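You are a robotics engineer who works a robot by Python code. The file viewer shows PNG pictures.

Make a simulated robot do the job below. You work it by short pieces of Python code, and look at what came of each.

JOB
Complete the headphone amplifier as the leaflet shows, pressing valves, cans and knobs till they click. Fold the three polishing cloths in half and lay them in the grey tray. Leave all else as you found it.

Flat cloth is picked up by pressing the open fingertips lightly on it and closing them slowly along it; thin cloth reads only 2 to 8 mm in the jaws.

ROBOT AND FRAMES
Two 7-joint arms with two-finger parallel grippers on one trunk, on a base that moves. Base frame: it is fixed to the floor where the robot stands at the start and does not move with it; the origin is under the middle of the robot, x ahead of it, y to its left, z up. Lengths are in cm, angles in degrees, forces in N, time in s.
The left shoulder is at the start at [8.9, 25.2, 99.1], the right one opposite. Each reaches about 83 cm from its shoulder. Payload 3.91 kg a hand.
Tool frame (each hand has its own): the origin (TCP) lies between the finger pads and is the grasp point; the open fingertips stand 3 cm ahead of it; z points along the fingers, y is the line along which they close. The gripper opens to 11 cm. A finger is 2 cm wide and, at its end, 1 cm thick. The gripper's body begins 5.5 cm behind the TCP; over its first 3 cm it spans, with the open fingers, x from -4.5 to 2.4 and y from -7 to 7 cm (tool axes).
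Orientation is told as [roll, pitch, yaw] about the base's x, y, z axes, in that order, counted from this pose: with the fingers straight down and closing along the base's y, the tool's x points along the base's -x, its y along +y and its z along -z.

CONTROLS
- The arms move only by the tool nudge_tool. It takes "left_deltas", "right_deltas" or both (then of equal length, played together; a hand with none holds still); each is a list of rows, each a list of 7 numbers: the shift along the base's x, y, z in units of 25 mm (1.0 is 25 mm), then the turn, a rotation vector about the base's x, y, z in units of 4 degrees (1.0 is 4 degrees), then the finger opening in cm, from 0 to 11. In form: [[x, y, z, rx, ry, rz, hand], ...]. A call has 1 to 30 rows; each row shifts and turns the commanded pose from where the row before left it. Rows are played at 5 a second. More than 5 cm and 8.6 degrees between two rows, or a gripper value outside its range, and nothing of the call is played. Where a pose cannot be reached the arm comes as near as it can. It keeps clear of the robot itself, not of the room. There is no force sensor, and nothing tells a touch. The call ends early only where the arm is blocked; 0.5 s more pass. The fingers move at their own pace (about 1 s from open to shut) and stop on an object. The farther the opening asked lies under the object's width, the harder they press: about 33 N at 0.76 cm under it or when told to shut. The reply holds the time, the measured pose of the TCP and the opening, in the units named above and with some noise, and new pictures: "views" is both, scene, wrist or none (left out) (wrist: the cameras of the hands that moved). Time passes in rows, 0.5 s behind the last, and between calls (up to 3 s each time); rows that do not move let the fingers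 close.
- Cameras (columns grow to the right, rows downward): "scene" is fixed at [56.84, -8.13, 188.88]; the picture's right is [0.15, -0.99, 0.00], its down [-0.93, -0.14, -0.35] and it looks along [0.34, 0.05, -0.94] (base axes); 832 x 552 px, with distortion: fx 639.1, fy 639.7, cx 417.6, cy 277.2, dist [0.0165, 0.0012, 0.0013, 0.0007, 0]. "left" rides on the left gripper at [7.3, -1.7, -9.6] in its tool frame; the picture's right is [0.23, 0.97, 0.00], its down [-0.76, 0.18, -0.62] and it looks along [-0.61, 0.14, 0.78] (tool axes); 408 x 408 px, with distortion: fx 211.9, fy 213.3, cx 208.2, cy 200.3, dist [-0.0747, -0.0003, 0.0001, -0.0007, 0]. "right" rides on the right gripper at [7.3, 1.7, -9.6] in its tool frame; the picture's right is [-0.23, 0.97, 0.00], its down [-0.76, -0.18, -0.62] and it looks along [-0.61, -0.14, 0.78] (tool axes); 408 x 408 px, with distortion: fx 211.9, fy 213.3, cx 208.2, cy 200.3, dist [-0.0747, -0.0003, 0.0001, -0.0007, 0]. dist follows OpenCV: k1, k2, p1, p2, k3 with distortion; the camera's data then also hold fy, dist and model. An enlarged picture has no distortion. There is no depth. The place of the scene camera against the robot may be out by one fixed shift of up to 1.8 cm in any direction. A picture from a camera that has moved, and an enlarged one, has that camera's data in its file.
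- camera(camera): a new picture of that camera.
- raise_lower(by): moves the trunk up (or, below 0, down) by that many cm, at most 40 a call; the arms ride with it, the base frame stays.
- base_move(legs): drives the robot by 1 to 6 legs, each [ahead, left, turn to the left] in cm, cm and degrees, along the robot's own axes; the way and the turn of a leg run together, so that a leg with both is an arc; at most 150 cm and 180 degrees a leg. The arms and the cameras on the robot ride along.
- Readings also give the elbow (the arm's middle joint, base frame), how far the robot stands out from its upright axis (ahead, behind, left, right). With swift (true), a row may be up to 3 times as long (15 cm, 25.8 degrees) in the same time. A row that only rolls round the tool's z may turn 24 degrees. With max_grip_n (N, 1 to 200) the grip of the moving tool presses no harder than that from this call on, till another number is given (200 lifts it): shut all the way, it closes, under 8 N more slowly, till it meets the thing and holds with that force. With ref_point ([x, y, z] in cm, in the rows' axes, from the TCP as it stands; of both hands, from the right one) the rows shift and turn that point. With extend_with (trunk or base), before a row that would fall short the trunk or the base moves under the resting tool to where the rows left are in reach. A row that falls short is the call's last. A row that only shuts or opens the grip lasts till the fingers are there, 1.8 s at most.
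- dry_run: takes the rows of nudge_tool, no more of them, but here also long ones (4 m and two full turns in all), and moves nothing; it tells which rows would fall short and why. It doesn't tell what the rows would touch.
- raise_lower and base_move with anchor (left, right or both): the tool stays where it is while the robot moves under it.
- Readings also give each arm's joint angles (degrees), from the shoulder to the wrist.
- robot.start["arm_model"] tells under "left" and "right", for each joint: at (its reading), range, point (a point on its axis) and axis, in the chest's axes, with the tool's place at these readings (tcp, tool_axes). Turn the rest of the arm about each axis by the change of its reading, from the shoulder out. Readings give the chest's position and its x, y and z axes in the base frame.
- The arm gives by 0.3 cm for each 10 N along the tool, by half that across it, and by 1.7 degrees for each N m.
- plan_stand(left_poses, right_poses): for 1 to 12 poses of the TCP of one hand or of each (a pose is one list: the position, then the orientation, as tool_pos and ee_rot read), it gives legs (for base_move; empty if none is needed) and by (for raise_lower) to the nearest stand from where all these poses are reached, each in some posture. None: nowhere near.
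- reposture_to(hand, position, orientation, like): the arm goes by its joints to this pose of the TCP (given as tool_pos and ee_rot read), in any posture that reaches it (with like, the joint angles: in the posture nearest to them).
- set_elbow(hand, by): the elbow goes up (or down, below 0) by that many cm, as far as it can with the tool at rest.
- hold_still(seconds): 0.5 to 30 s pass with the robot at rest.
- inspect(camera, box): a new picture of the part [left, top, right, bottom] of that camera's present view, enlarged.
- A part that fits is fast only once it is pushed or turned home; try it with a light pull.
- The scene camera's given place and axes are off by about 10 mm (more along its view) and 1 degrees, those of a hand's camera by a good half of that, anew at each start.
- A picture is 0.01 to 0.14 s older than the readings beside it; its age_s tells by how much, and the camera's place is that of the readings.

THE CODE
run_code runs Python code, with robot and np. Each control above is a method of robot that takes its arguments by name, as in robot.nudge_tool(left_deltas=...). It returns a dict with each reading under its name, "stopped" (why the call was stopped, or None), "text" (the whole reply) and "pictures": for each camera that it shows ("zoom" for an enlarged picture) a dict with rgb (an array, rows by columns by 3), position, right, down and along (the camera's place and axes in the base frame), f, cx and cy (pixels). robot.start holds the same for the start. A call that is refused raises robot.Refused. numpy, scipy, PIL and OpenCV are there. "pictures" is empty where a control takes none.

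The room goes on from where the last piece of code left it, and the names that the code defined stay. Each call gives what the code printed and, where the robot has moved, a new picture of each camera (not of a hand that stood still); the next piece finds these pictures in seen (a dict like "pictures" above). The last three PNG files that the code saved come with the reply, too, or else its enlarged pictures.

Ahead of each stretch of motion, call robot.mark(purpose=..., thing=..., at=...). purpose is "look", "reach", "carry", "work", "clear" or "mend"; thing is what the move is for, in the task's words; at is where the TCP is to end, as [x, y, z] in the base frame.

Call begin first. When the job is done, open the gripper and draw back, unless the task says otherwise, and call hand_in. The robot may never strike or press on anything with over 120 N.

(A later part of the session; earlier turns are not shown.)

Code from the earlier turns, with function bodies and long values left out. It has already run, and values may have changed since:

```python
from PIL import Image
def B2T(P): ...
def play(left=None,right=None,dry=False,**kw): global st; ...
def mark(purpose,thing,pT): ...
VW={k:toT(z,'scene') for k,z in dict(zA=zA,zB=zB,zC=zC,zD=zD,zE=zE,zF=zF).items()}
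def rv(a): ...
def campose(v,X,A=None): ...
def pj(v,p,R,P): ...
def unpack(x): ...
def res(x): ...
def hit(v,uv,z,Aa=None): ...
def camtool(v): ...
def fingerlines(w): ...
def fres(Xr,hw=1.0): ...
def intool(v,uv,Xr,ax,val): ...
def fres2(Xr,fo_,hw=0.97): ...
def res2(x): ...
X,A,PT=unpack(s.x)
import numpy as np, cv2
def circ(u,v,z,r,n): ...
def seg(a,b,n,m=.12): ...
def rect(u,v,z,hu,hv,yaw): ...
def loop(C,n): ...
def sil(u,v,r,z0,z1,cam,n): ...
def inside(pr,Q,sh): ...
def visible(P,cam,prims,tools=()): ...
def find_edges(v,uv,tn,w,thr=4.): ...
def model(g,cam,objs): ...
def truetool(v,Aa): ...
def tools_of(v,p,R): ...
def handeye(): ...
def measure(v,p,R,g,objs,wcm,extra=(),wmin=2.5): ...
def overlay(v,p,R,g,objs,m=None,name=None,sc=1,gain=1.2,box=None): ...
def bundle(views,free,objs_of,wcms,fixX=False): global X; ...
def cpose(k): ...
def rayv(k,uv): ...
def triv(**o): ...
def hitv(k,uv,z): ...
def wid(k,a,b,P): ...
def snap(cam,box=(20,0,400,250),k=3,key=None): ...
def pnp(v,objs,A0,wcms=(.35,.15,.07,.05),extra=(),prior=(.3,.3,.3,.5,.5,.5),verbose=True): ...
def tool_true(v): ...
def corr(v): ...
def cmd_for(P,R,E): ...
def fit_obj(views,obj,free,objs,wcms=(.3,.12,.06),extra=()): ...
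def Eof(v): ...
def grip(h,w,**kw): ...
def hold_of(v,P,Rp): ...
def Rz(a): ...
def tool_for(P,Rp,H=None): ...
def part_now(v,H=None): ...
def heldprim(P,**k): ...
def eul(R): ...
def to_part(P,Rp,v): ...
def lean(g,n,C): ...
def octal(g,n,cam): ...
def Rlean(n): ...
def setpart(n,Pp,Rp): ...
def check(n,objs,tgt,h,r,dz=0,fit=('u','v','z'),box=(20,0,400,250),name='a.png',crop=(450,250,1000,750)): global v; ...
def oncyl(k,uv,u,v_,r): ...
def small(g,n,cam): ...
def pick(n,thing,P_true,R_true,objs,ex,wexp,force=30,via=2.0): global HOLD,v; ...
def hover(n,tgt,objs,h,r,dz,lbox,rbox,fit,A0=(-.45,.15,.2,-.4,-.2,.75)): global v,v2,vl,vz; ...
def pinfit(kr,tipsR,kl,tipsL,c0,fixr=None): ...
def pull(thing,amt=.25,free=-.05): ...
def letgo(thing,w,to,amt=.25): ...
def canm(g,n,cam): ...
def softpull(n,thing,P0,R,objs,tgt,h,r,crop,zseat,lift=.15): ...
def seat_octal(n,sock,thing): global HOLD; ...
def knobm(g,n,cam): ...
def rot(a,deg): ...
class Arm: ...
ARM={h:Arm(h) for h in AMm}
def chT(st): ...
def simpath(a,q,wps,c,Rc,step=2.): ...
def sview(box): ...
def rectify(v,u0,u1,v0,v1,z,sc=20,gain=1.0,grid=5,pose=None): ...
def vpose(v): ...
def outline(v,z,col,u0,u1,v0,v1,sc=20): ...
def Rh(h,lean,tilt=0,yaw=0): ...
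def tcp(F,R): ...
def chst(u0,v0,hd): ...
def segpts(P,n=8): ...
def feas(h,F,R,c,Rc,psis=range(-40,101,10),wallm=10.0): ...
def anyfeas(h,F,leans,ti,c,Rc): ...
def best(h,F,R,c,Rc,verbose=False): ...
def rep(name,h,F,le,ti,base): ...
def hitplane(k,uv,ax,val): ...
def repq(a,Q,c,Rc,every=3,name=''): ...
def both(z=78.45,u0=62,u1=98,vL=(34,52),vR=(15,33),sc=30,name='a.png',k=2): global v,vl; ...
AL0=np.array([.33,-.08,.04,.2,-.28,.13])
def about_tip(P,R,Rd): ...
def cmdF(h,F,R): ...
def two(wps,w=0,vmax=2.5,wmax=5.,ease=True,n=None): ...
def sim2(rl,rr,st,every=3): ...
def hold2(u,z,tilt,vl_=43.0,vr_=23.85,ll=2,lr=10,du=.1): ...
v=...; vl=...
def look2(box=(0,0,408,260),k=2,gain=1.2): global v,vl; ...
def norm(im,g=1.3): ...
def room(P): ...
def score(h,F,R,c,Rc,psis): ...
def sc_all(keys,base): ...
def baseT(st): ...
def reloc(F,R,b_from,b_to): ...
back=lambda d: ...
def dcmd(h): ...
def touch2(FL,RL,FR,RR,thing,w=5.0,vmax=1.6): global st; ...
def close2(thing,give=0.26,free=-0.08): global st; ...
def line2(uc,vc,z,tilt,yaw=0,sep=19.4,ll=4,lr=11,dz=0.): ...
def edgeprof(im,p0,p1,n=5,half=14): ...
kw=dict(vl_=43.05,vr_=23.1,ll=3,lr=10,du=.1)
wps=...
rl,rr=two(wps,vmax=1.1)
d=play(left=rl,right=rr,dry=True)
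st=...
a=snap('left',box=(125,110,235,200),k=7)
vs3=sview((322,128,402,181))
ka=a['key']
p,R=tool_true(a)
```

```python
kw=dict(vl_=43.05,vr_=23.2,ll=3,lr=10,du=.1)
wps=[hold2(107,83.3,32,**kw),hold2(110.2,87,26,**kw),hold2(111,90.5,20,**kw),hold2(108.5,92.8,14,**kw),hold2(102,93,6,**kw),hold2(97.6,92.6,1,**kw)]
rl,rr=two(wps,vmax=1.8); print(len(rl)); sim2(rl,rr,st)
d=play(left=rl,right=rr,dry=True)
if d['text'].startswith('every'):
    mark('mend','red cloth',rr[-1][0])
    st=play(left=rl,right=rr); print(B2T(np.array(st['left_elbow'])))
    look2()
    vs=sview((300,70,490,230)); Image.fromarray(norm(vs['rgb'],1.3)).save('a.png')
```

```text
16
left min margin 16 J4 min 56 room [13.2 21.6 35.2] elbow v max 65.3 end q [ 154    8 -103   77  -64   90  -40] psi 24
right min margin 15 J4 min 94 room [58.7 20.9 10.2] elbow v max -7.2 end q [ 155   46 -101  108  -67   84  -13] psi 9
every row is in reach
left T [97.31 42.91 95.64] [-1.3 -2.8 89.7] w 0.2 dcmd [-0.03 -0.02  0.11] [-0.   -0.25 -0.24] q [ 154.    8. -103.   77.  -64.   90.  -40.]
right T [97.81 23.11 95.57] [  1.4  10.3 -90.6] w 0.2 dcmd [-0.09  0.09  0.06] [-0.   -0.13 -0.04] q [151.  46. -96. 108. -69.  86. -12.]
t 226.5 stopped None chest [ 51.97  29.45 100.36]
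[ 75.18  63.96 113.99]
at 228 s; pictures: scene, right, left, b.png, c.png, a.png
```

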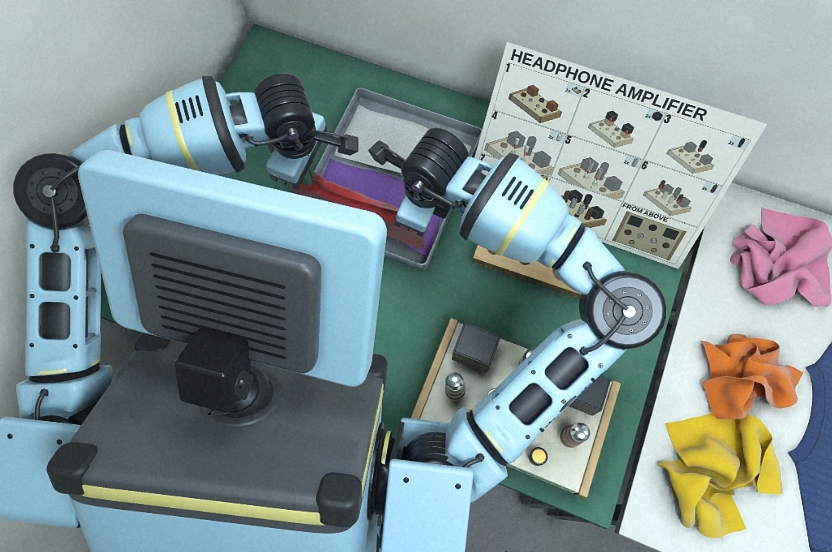

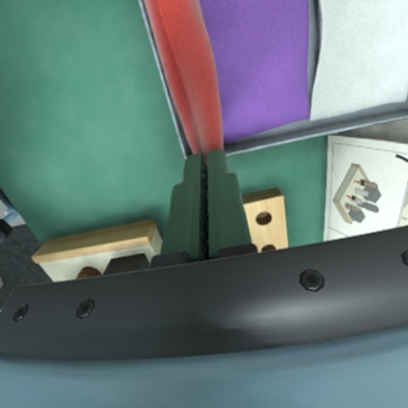

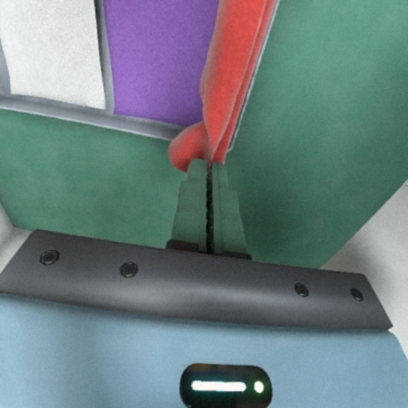

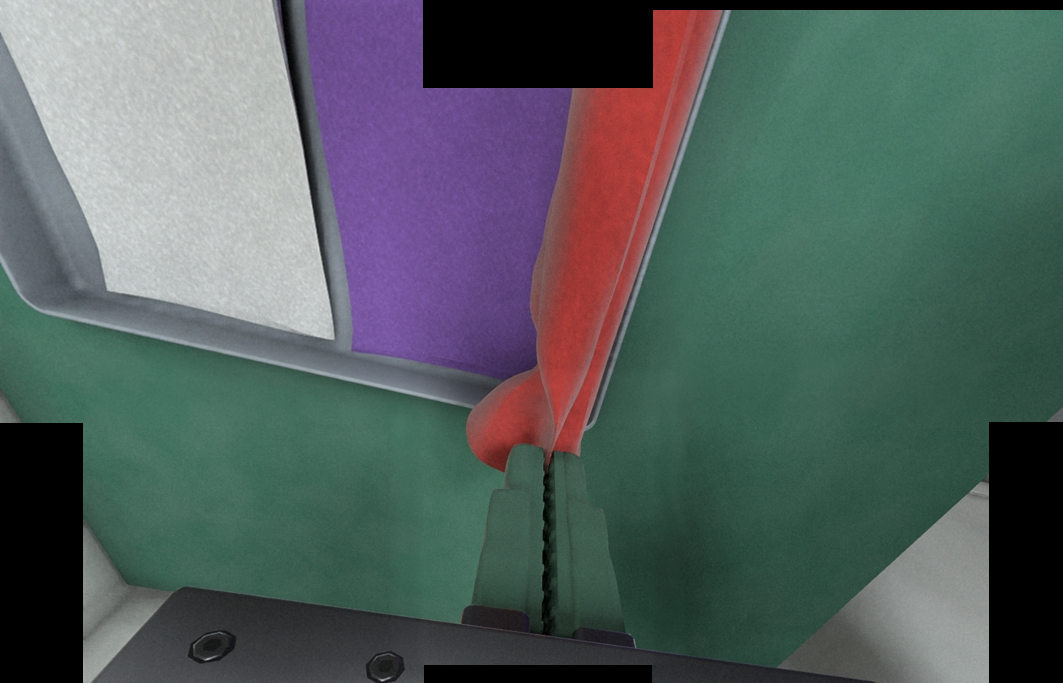

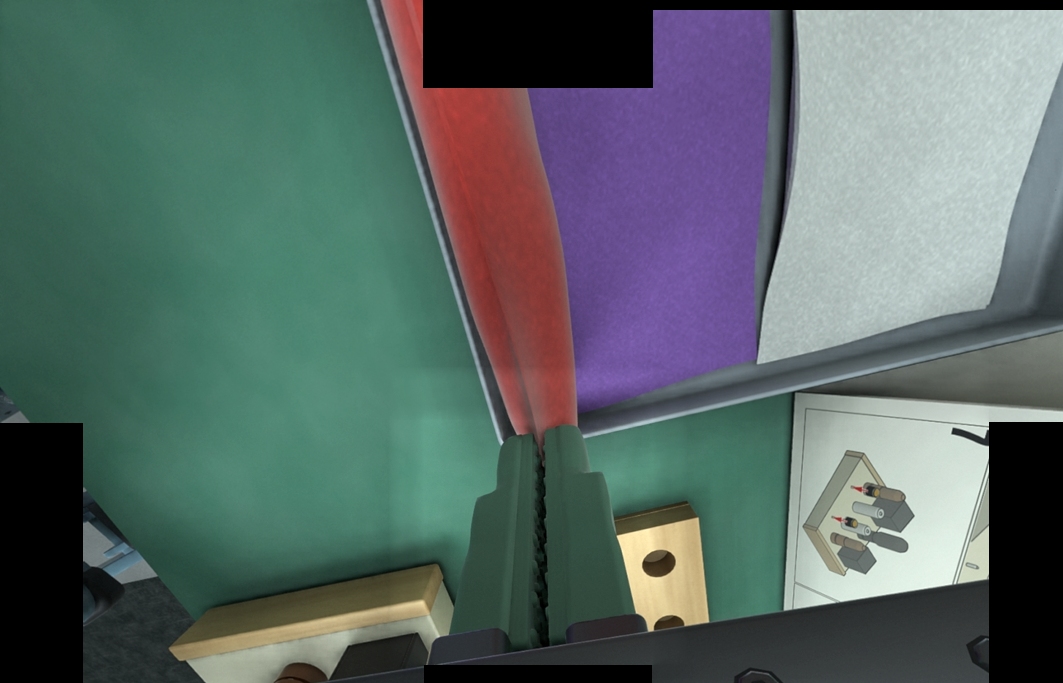

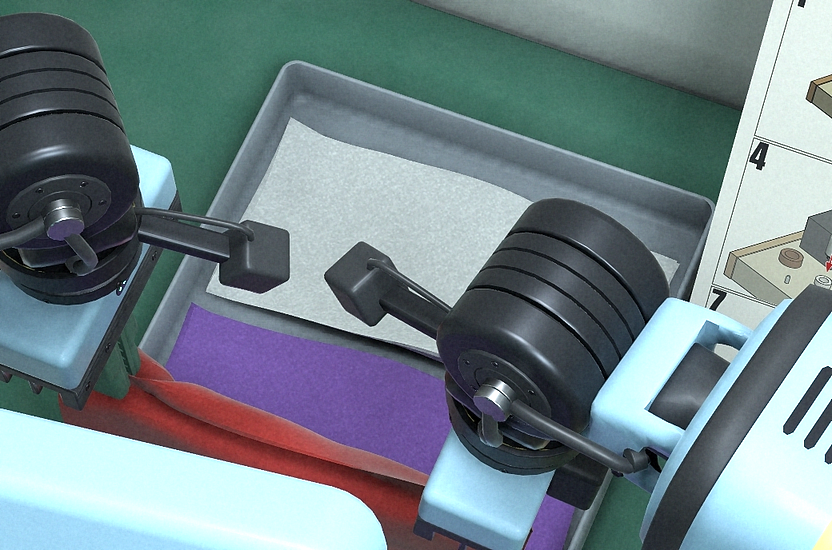

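```python
wps=[hold2(97.3,90.4,0,**kw),hold2(98.8,89.3,0,**kw),hold2(100.5,88.1,0,**kw),hold2(103.1,85.7,0,**kw),hold2(105.7,83.0,0,**kw),hold2(107.4,81.2,0,**kw)]
rl,rr=two(wps,vmax=1.1); print(len(rl)); sim2(rl,rr,st)
d=play(left=rl,right=rr,dry=True)
if d['text'].startswith('every'):
    mark('work','red cloth, lay in tray',rr[-1][0])
    st=play(left=rl,right=rr); print(B2T(np.array(st['left_elbow'])))
    look2()
    vs=sview((290,110,490,270)); Image.fromarray(norm(vs['rgb'],1.4)).save('a.png')
```

```text
16
left min margin 16 J4 min 44 room [14.3 23.3 41.5] elbow v max 64.2 end q [ 138   -7 -109   44  -70   86  -58] psi 23
right min margin 19 J4 min 90 room [58.9 20.9  8.4] elbow v max -6.3 end q [ 138   41 -101   90  -77   77  -27] psi 9
every row is in reach
left T [107.17  42.87  84.12] [-0.1 -2.8 90. ] w 0.2 dcmd [-0.03 -0.06 -0.01] [-0.   -0.05  0.13] q [ 138.   -7. -108.   44.  -70.   86.  -57.]
right T [107.73  23.08  84.13] [  0.5  10.3 -90.8] w 0.2 dcmd [-0.02  0.05  0.02] [-0.   -0.24 -0.09] q [ 138.   41. -101.   90.  -77.   77.  -27.]
t 231.9 stopped None chest [ 51.99  29.46 100.32]
[ 79.8   56.08 104.7 ]
at 232 s; pictures: scene, right, left, b.png, c.png, a.png
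```

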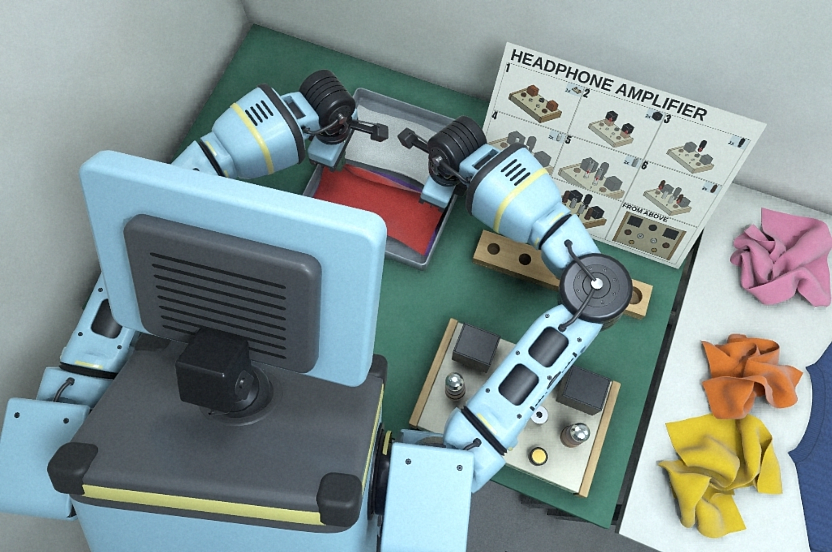

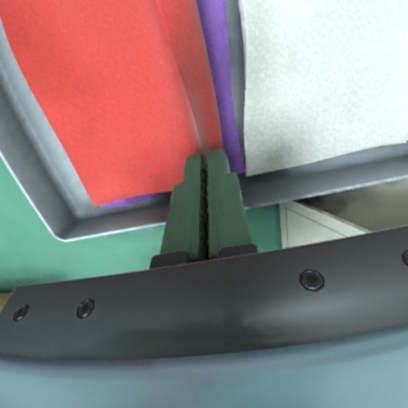

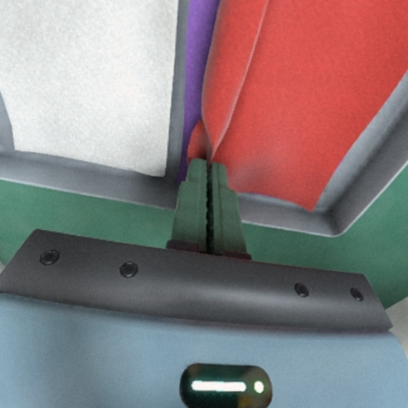

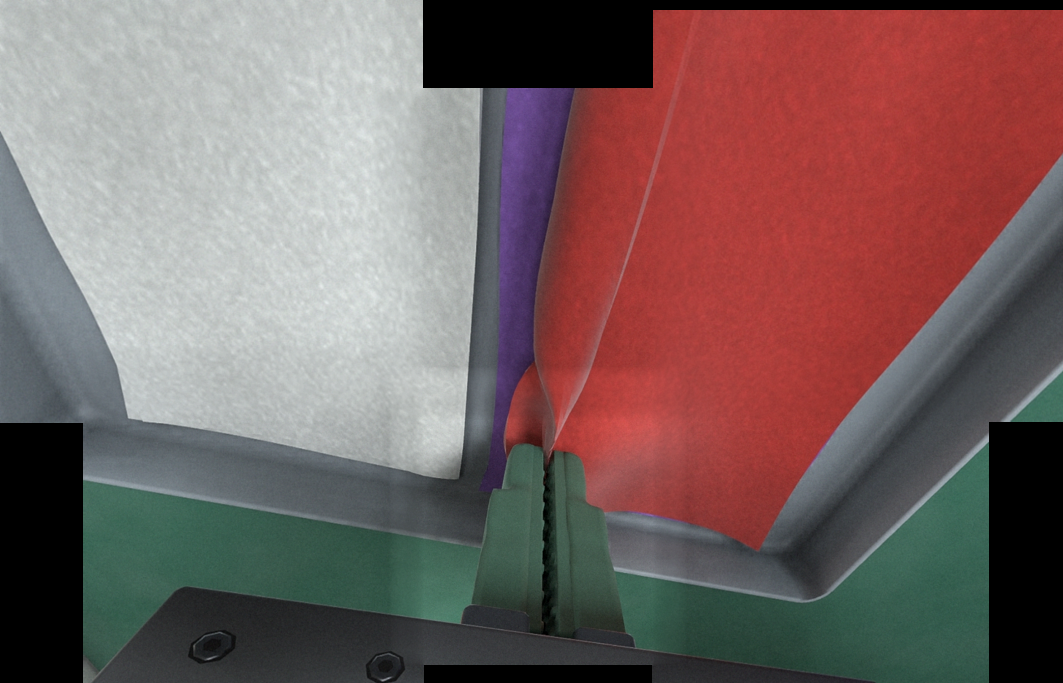

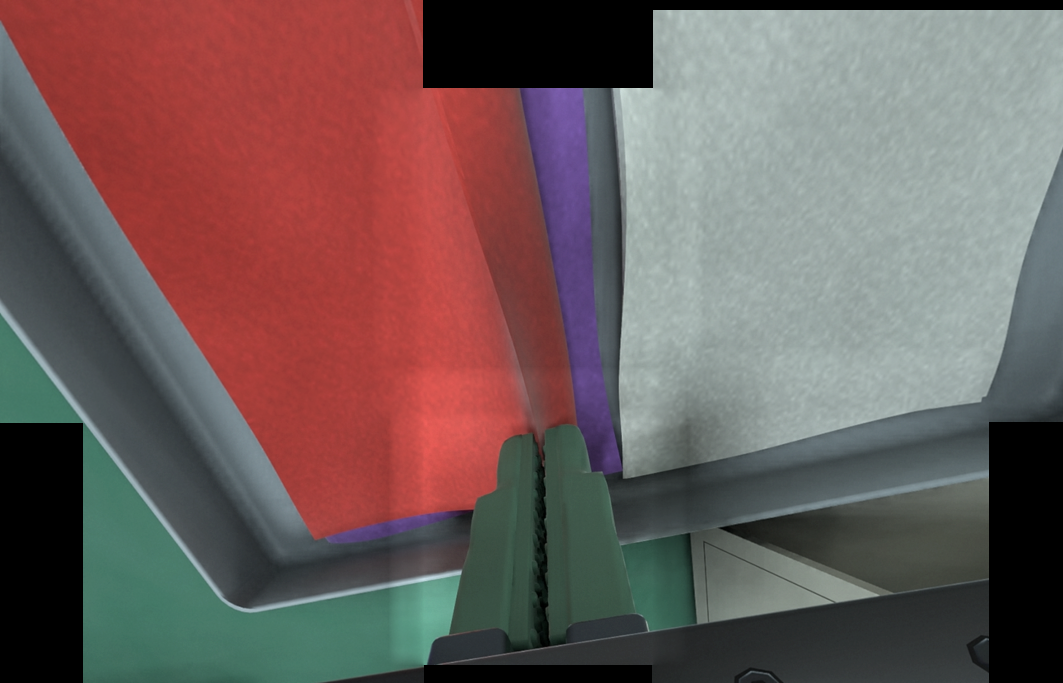

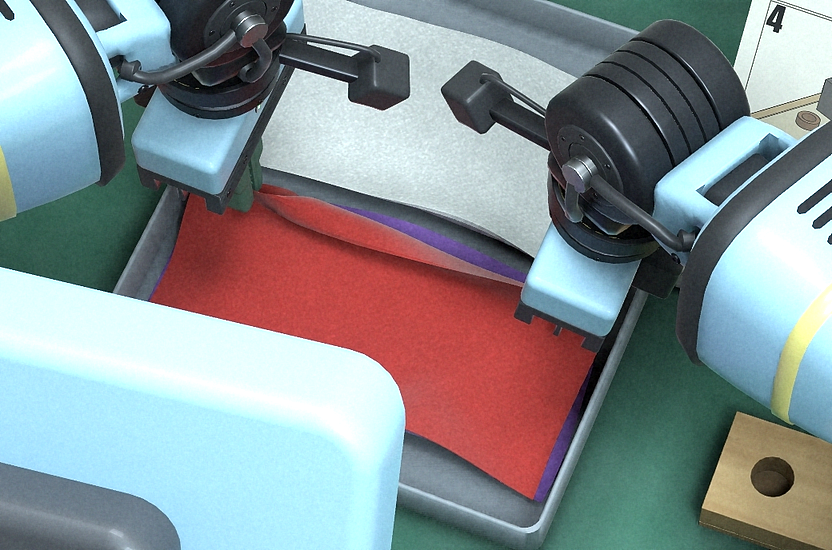

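```python
print('top corners L',hitv(vl['key'],(760,550),79.6),'R',hitv(v['key'],(316,538),79.6))
print('edge L',[np.round(hitv(vl['key'],uv,79.9),1) for uv in [(820,450),(940,310),(1060,157)]],'R',[np.round(hitv(v['key'],uv,79.9),1) for uv in [(225,385),(120,240),(5,25)]])
for uu,ti,ll in [(110.4,0,-6),(110.4,2,-6),(110.4,4,-4),(110.4,5,0),(110.4,7,3),(109.6,0,-6)]:
    k2=dict(kw); k2['ll']=ll
    rl,rr=two([hold2(uu,80.75,ti,**k2)],vmax=0.7,wmax=2); print('--',uu,ti,ll,len(rl)); sim2(rl,rr,st); d=play(left=rl,right=rr,dry=True)
r1=robot.inspect(camera='left',box=[200,60,380,240])['pictures']['zoom']['rgb']; r2=robot.inspect(camera='right',box=[30,60,210,240])['pictures']['zoom']['rgb']
def relief(im):
    g=cv2.GaussianBlur(im[...,0].astype(np.float32),(0,0),4); m=im[...,0].astype(int)>im[...,2].astype(int)+40
    lo,hi=np.percentile(g[m],[2,98]); return cv2.resize(np.clip((g-lo)/(hi-lo)*255,0,255).astype(np.uint8),None,fx=1.5,fy=1.5)
Image.fromarray(np.hstack([relief(r1),relief(r2)])).save('a.png')
```

```text
top corners L [96.87 45.8  79.6 ] R [97.48 21.37 79.6 ]
edge L [array([97.8, 40.5, 79.9]), array([97.4, 35.7, 79.9]), array([97.4, 32.3, 79.9])] R [array([97.7, 27.4, 79.9]), array([97.1, 31.5, 79.9]), array([97.4, 35.6, 79.9])]
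-- 110.4 0 -6 6
left min margin 10 J4 min 22 room [22.5 22.  41.9] elbow v max 56.0 end q [ 132  -13 -105   22  -67   88  -72] psi 17
right min margin 32 J4 min 81 room [58.9 20.8  8.1] elbow v max -4.7 end q [ 137   38 -101   81  -76   78  -32] psi 9
every row is in reach
-- 110.4 2 -6 6
left min margin 14 J4 min 32 room [22.4 22.4 41.9] elbow v max 56.1 end q [ 134   -9 -105   32  -68   84  -67] psi 17
right min margin 32 J4 min 84 room [58.9 20.8  8.2] elbow v max -5.1 end q [ 137   39 -101   84  -78   77  -31] psi 9
every row is in reach
-- 110.4 4 -4 6
left min margin 16 J4 min 37 room [22.3 22.7 41.8] elbow v max 56.2 end q [ 135   -7 -106   37  -69   81  -63] psi 19
right min margin 32 J4 min 86 room [58.9 20.8  8.2] elbow v max -5.5 end q [ 138   40 -102   86  -80   75  -30] psi 9
every row is in reach
-- 110.4 5 0 5
left min margin 15 J4 min 38 room [22.4 22.9 41.7] elbow v max 56.1 end q [ 136   -8 -108   38  -71   81  -61] psi 21
right min margin 32 J4 min 87 room [58.8 20.8  8.3] elbow v max -5.7 end q [ 138   40 -102   87  -81   74  -29] psi 9
every row is in reach
-- 110.4 7 3 5
left min margin 15 J4 min 42 room [22.4 23.1 41.5] elbow v max 56.1 end q [ 137   -8 -109   42  -73   80  -58] psi 23
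right min margin 32 J4 min 89 room [58.8 20.8  8.3] elbow v max -6.1 end q [ 138   41 -102   89  -83   73  -27] psi 9
every row is in reach
-- 109.6 0 -6 6
left min margin 15 J4 min 32 room [22.4 22.4 41.9] elbow v max 56.1 end q [ 134   -8 -105   32  -67   86  -67] psi 17
right min margin 32 J4 min 84 room [58.9 20.8  8.1] elbow v max -5.2 end q [ 137   39 -101   84  -76   78  -31] psi 9
every row is in reach
at 232 s; pictures: scene, a.png
```

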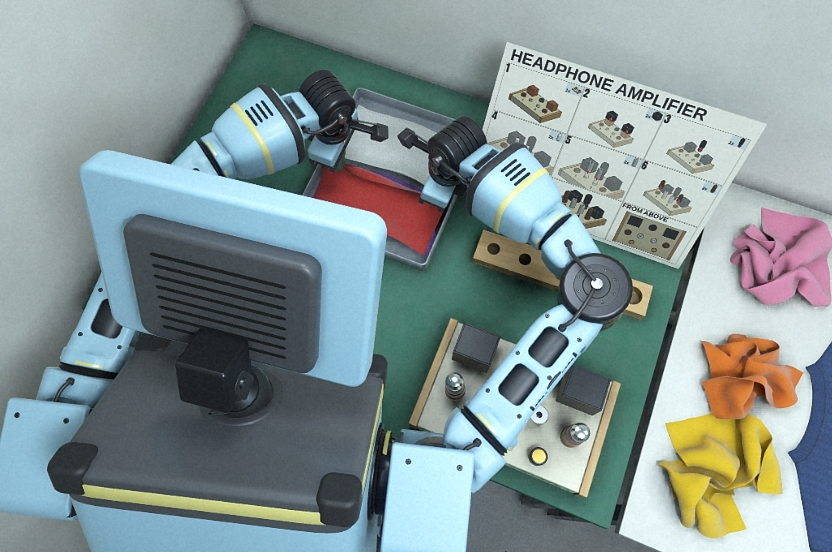

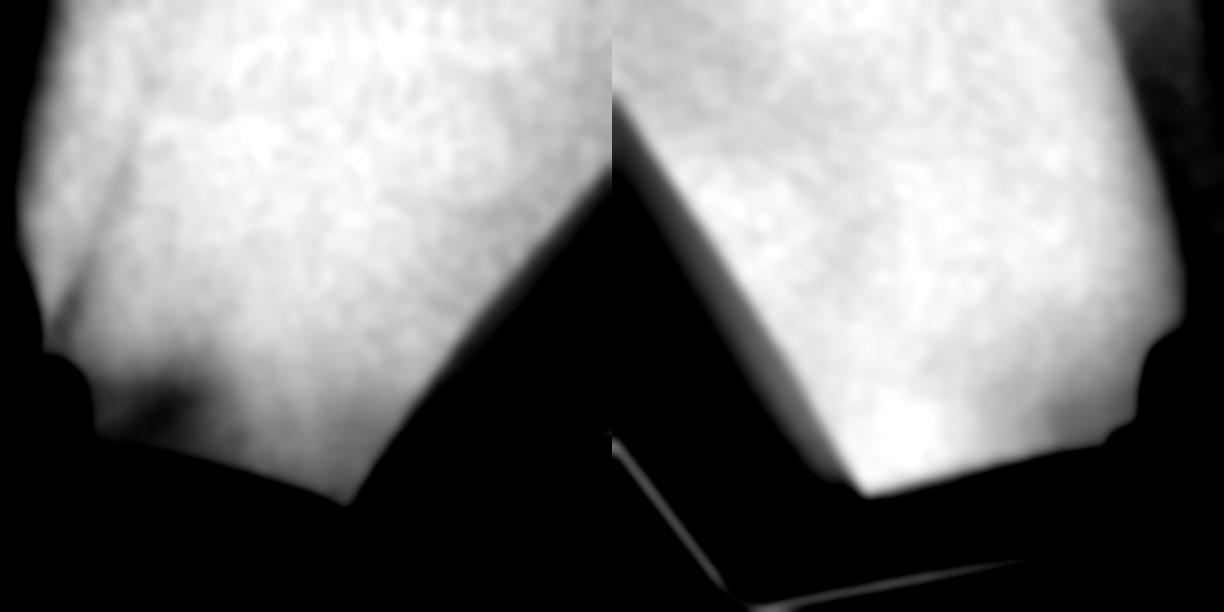

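```python
k2=dict(kw); k2['ll']=-5
rl,rr=two([hold2(110.4,80.8,2,**k2)],vmax=0.6,wmax=2)
mark('work','red cloth, lay in tray',rr[-1][0])
st=play(left=rl,right=rr)
look2()
vs=sview((290,110,490,270)); Image.fromarray(norm(vs['rgb'],1.4)).save('a.png')
```

```text
left T [110.03  43.31  83.74] [-2.2  5.1 89.8] w 0.2 dcmd [-0.07 -0.03  0.02] [ 0.1  -0.14  0.12] q [ 134.   -9. -105.   32.  -68.   84.  -66.]
right T [110.63  23.11  83.78] [  2.2  10.2 -90.3] w 0.2 dcmd [-0.01  0.09 -0.05] [-0.09  0.08  0.12] q [ 137.   39. -101.   83.  -78.   77.  -31.]
t 233.5 stopped None chest [ 51.99  29.46 100.32]
at 234 s; pictures: scene, right, left, b.png, c.png, a.png
```

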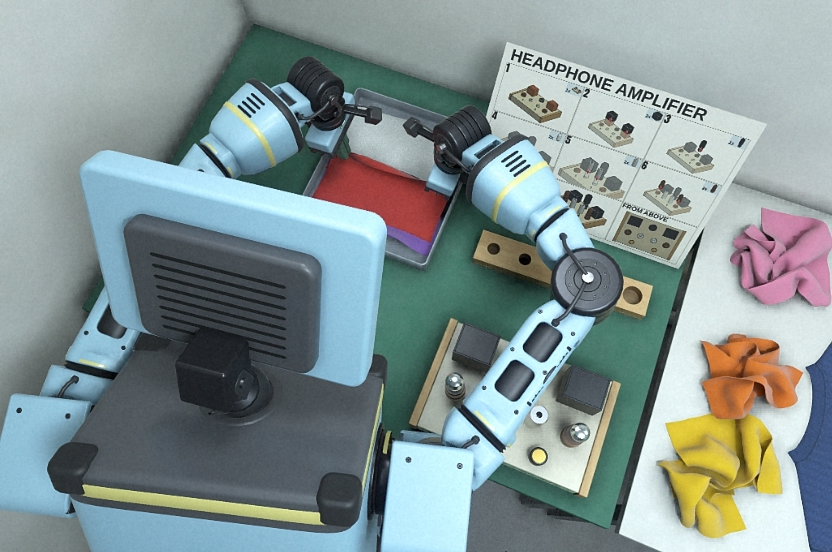

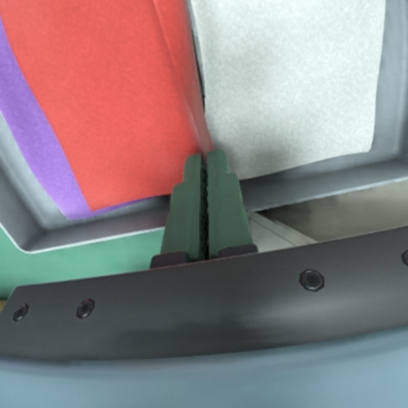

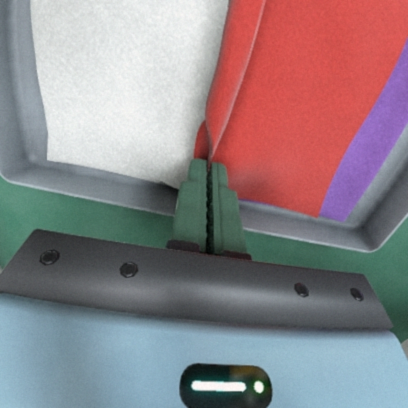

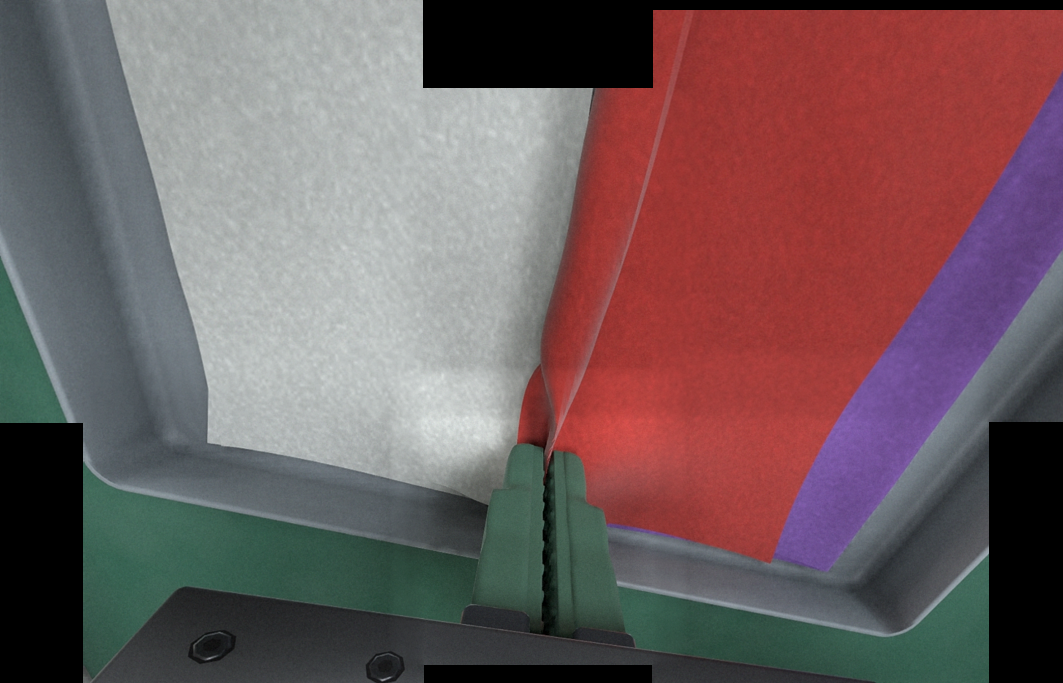

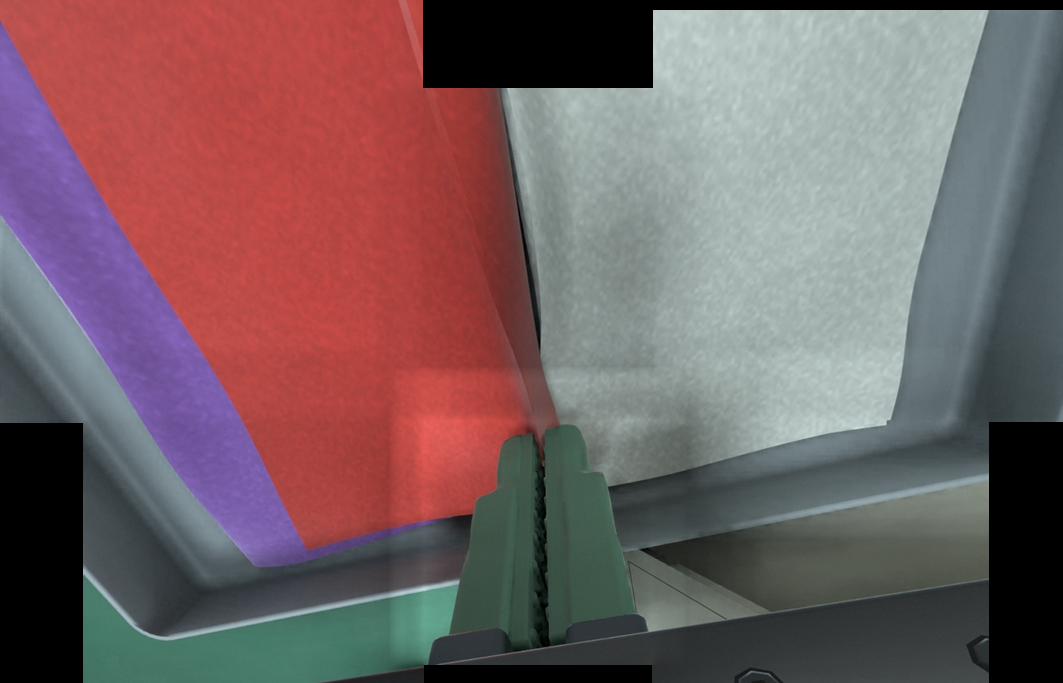

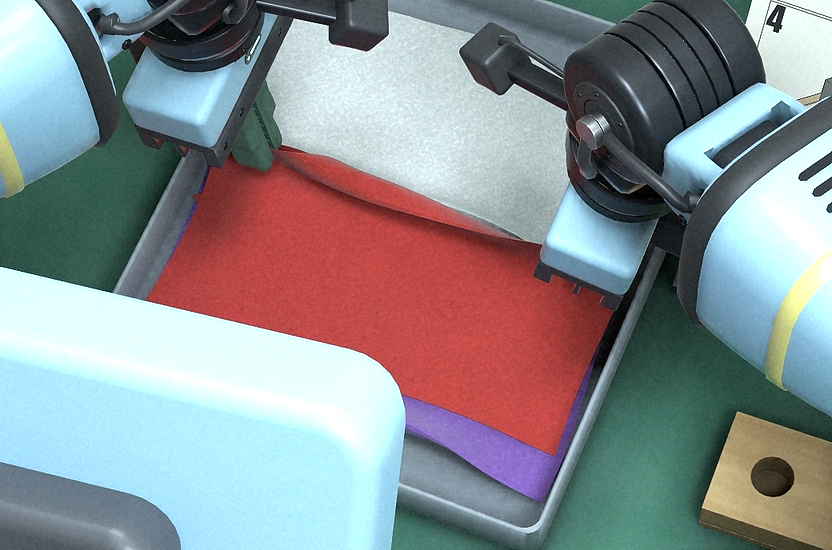

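```python
vs3=sview((310,135,370,200)); VW['sR']=vs3; vs3['key']='sR'; Image.fromarray(rectify(vs3,99,113,40,48,79.5,sc=70,gain=1.9,grid=1)).save('a.png')
vs4=sview((405,185,465,260)); Image.fromarray(rectify(vs4,96,112,18,26,79.5,sc=65,gain=1.9,grid=1)).save('b.png')
a=snap('left',box=(225,170,345,235),k=7); Image.fromarray(norm(a['rgb'],1.3)).save('c.png')
```

```text
at 234 s; pictures: a.png, b.png, c.png
```

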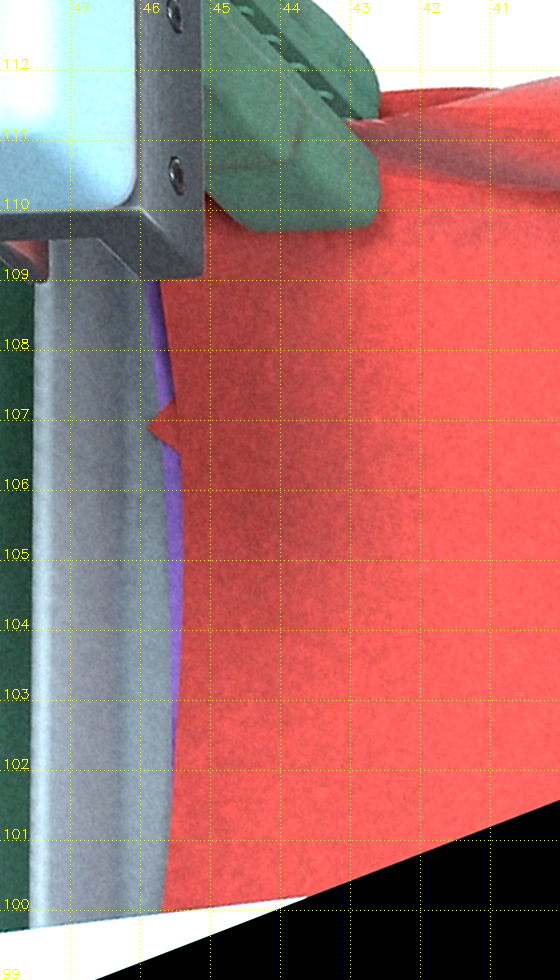

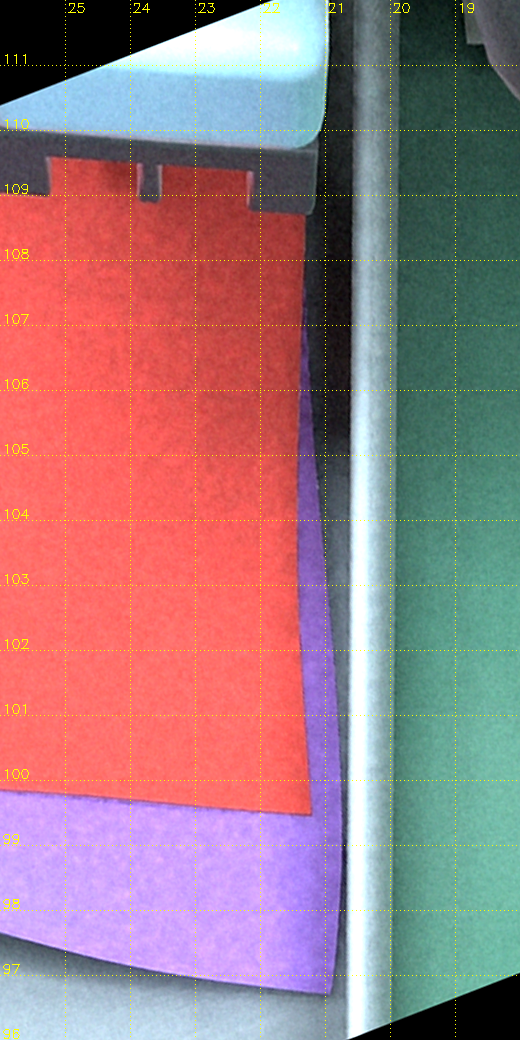

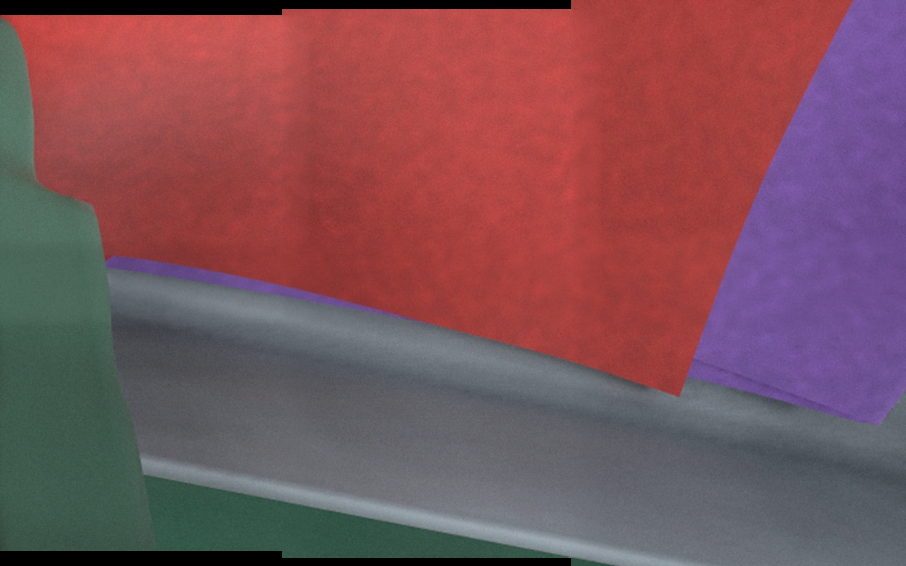

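```python
kw=dict(vl_=43.05,vr_=23.3,ll=3,lr=10,du=.1)
k3=dict(kw); k3['ll']=-1
rl,rr=two([hold2(107.3,84.2,4,**k3),hold2(103.2,89.2,12,**kw),hold2(100.5,93.6,26,**kw)],vmax=1.8); print(len(rl)); sim2(rl,rr,st)
d=play(left=rl,right=rr,dry=True)
bn=baseT(st); BP=np.array([35.5,14,0.5])
c,Rc=chT(st); qs={}
for h,rows in (('left',rl),('right',rr)):
    a=ARM[h]; q=simpath(a,np.array(st[h+'_joint angles']),[(r[0],r[1]) for r in rows],c,Rc,step=3)[-1]
    for t in np.linspace(0,1,9):
        c2,R2=chst(*(bn+(BP-bn)*t)); q=a.track(q,rows[-1][0],rows[-1][1],c2,R2); P=a.world(q,c2,R2)[2]
        if round(t*8)%2==0: print(h,t,np.round(q).astype(int),np.round(P[3]),np.round(room(P),1))
    i=0 if h=='left' else 2
    Q=simpath(a,q,[(tcp(x[i],x[i+1]),x[i+1]) for x in [hold2(92,92,32,**kw),hold2(92,89.5,32,**kw),hold2(81.7,80,28,**kw)]],c2,R2); repq(a,Q,c2,R2,every=4)
```

```text
11
left min margin 10 J4 min 36 room [11.8 22.8 40.9] elbow v max 66.7 end q [ 160   14 -107   95  -83   71  -25] psi 29
right min margin 15 J4 min 85 room [58.6 20.8  8.3] elbow v max -5.5 end q [155  48 -98 121 -92  81  -3] psi 9
every row is in reach
left 0.0 [ 160   14 -107   95  -83   71  -25] [ 72.  67. 117.] [11.8 28.5 41. ]
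left 0.25 [ 159   22 -109   96  -84   71  -29] [ 71.  66. 116.] [12.9 30.1 41. ]
left 0.5 [ 160   29 -111   95  -85   71  -33] [ 69.  64. 115.] [14.2 29.5 41. ]
left 0.75 [ 160   37 -113   94  -86   72  -38] [ 68.  63. 114.] [15.9 30.6 41. ]
left 1.0 [ 160   44 -115   92  -86   72  -44] [ 66.  61. 113.] [17.8 29.7 41. ]
 left
  tcp [97. 43. 96.] q [ 162   47 -116   98  -89   72  -40] m 8 psi 17 el [ 65.  62. 112.] room [16.7 29.7 40.4]
  tcp [91. 43. 95.] q [ 167   56 -118  118  -97   72  -28] m 3 psi 14 el [ 61.  66. 111.] room [12.9 31.8 38.9]
  tcp [88. 43. 89.] q [ 164   60 -121  126 -104   70  -22] m 6 psi 14 el [ 60.  67. 109.] room [11.7 27.3 36.4]
  tcp [82. 43. 84.] q [ 161   65 -125  138 -112   71  -14] m 6 psi 14 el [ 58.  68. 107.] room [10.  22.4 34.6]
  tcp [80. 43. 83.] q [ 160   66 -126  140 -115   72  -12] m 4 psi 14 el [ 58.  69. 106.] room [ 9.7 21.1 34.4]
right 0.0 [156  48 -98 121 -92  81  -3] [ 87. -11. 111.] [58.6 20.8 13.1]
right 0.25 [153  36 -98 109 -92  78  -5] [ 85. -10. 112.] [58.6 22.2 15. ]
right 0.5 [150  24 -97  97 -92  76  -9] [ 83. -10. 112.] [58.6 23.6 16.2]
right 0.75 [148  12 -96  82 -91  74 -15] [ 80.  -9. 111.] [58.6 24.8 16.7]
right 1.0 [146  -2 -95  63 -90  74 -24] [ 76.  -7. 110.] [58.6 25.6 16.7]
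 right
  tcp [98. 23. 96.] q [147   0 -96  70 -91  73 -19] m 23 psi 16 el [ 76.  -8. 110.] room [58.7 25.8 17. ]
  tcp [90. 23. 95.] q [151   5 -98  93 -98  72  -1] m 19 psi 21 el [ 75. -11. 113.] room [59.  26.8 18.4]
  tcp [87. 23. 89.] q [ 148    5 -101  100 -103   71    8] m 22 psi 22 el [ 76. -11. 111.] room [59.  26.  15.8]
  tcp [82. 23. 84.] q [ 145    3 -104  110 -108   71   21] m 25 psi 22 el [ 76. -10. 109.] room [59.  22.2 11.9]
  tcp [80. 23. 83.] q [ 144    3 -105  112 -109   71   24] m 26 psi 22 el [ 77.  -9. 109.] room [59.  20.9 11. ]
at 234 s; pictures: scene
```

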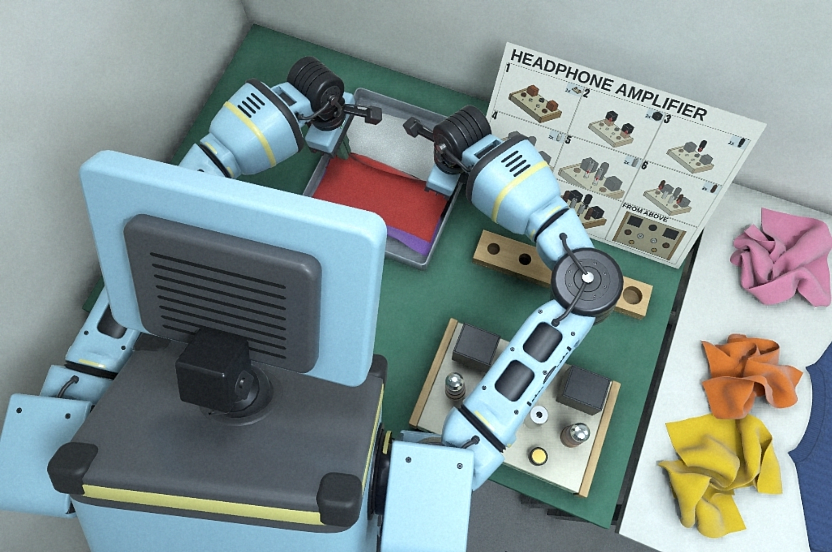

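```python
rl,rr=two([hold2(107.3,84.2,4,**k3),hold2(103.2,89.2,9,**kw),hold2(100.5,93.6,18,**kw)],vmax=1.8)
mark('mend','red cloth',rr[-1][0])
st=play(left=rl,right=rr); print(B2T(np.array(st['left_elbow'])))
look2()
vs=sview((290,110,490,270)); Image.fromarray(norm(vs['rgb'],1.4)).save('a.png')
```

```text
left T [99.26 42.91 96.46] [-18.2  -2.6  90.6] w 0.2 dcmd [-0.11 -0.01  0.08] [-0.05 -0.13 -0.21] q [ 156.   12. -102.   87.  -78.   79.  -32.]
right T [99.91 23.14 96.37] [ 18.5   9.8 -88. ] w 0.2 dcmd [-0.03  0.01  0.01] [ 0.01  0.03 -0.36] q [152.  47. -94. 115. -85.  84.  -7.]
t 236.2 stopped None chest [ 52.    29.46 100.28]
[ 73.82  65.9  115.  ]
at 237 s; pictures: scene, right, left, b.png, c.png, a.png
```

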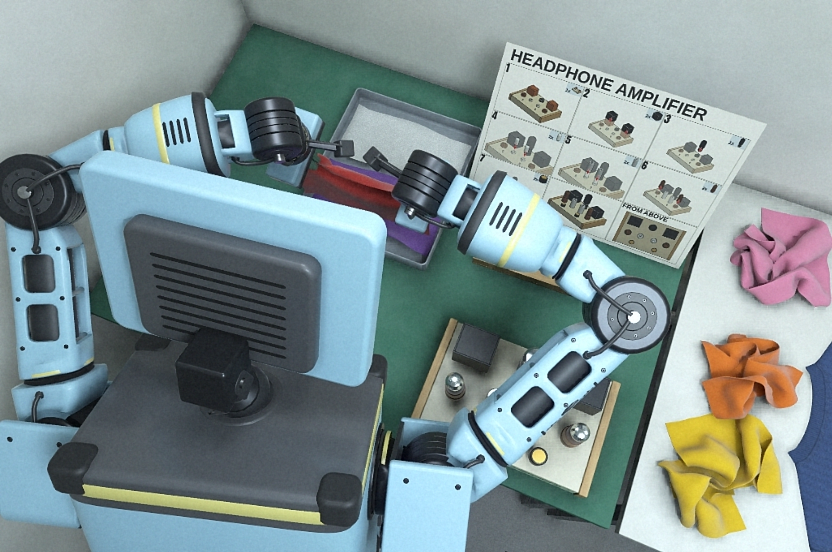

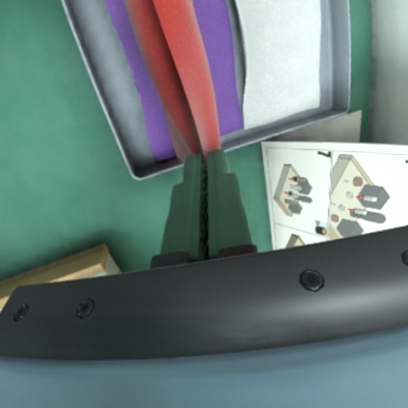

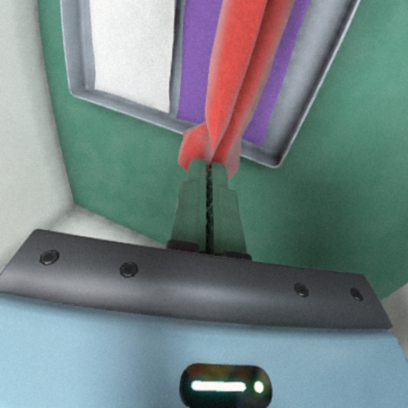

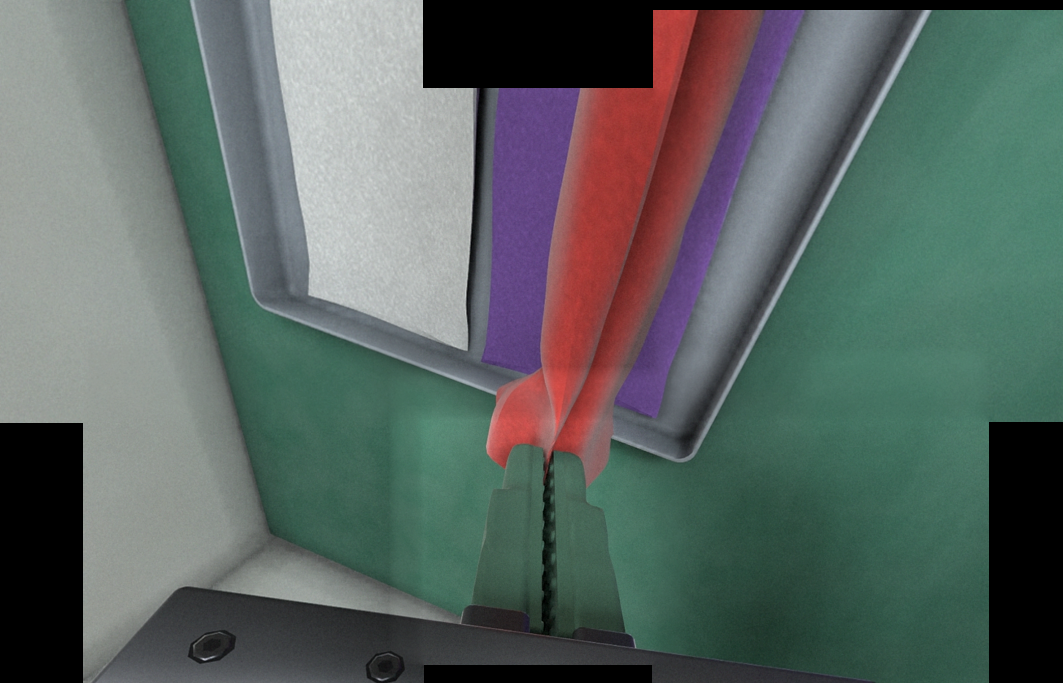

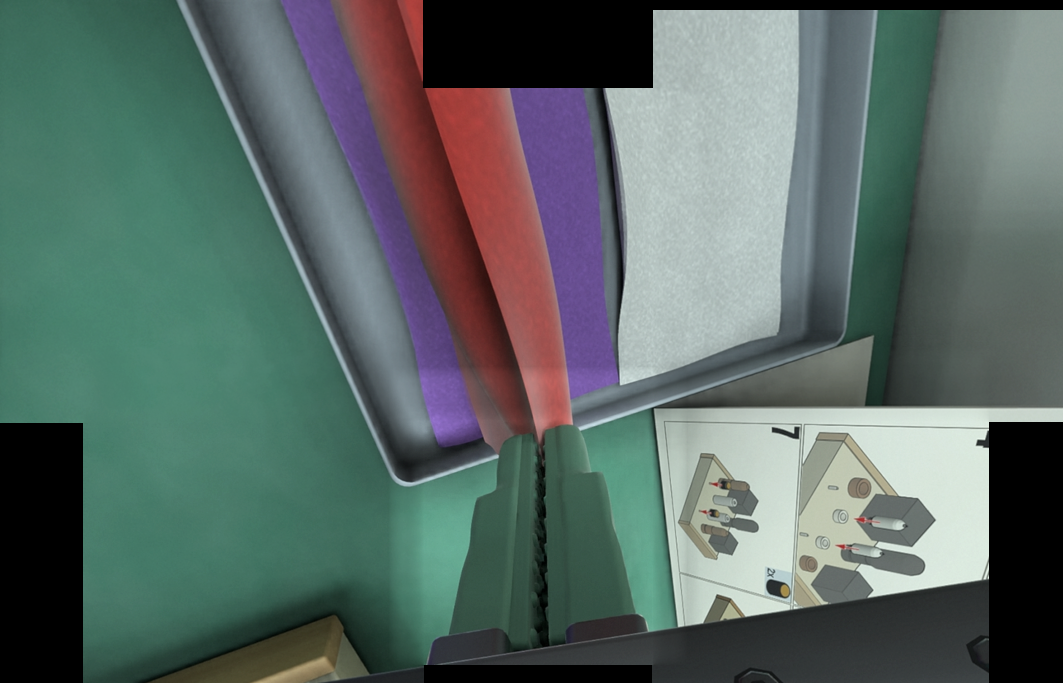

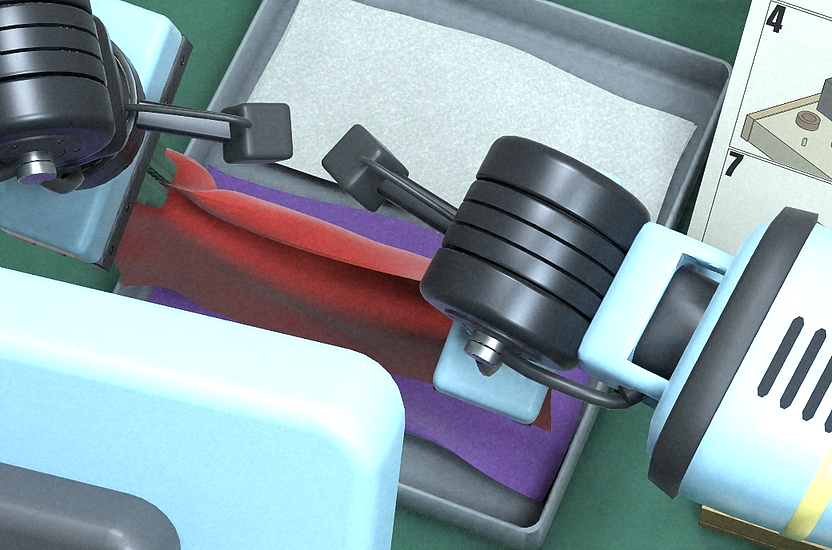

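```python
a=snap('left',box=(165,110,255,200),k=8); A[a['key']]=AL0.copy(); Image.fromarray(norm(a['rgb'],1.3)).save('a.png')
vs3=sview((305,135,375,182)); VW['sR']=vs3; vs3['key']='sR'; Image.fromarray(norm(vs3['rgb'],1.8)).save('b.png'); ka=a['key']
p,R=tool_true(a); print('tip',p+3*R[:,2])
```

```text
tip [100.51  43.09  93.64]
at 237 s; pictures: a.png, b.png
```

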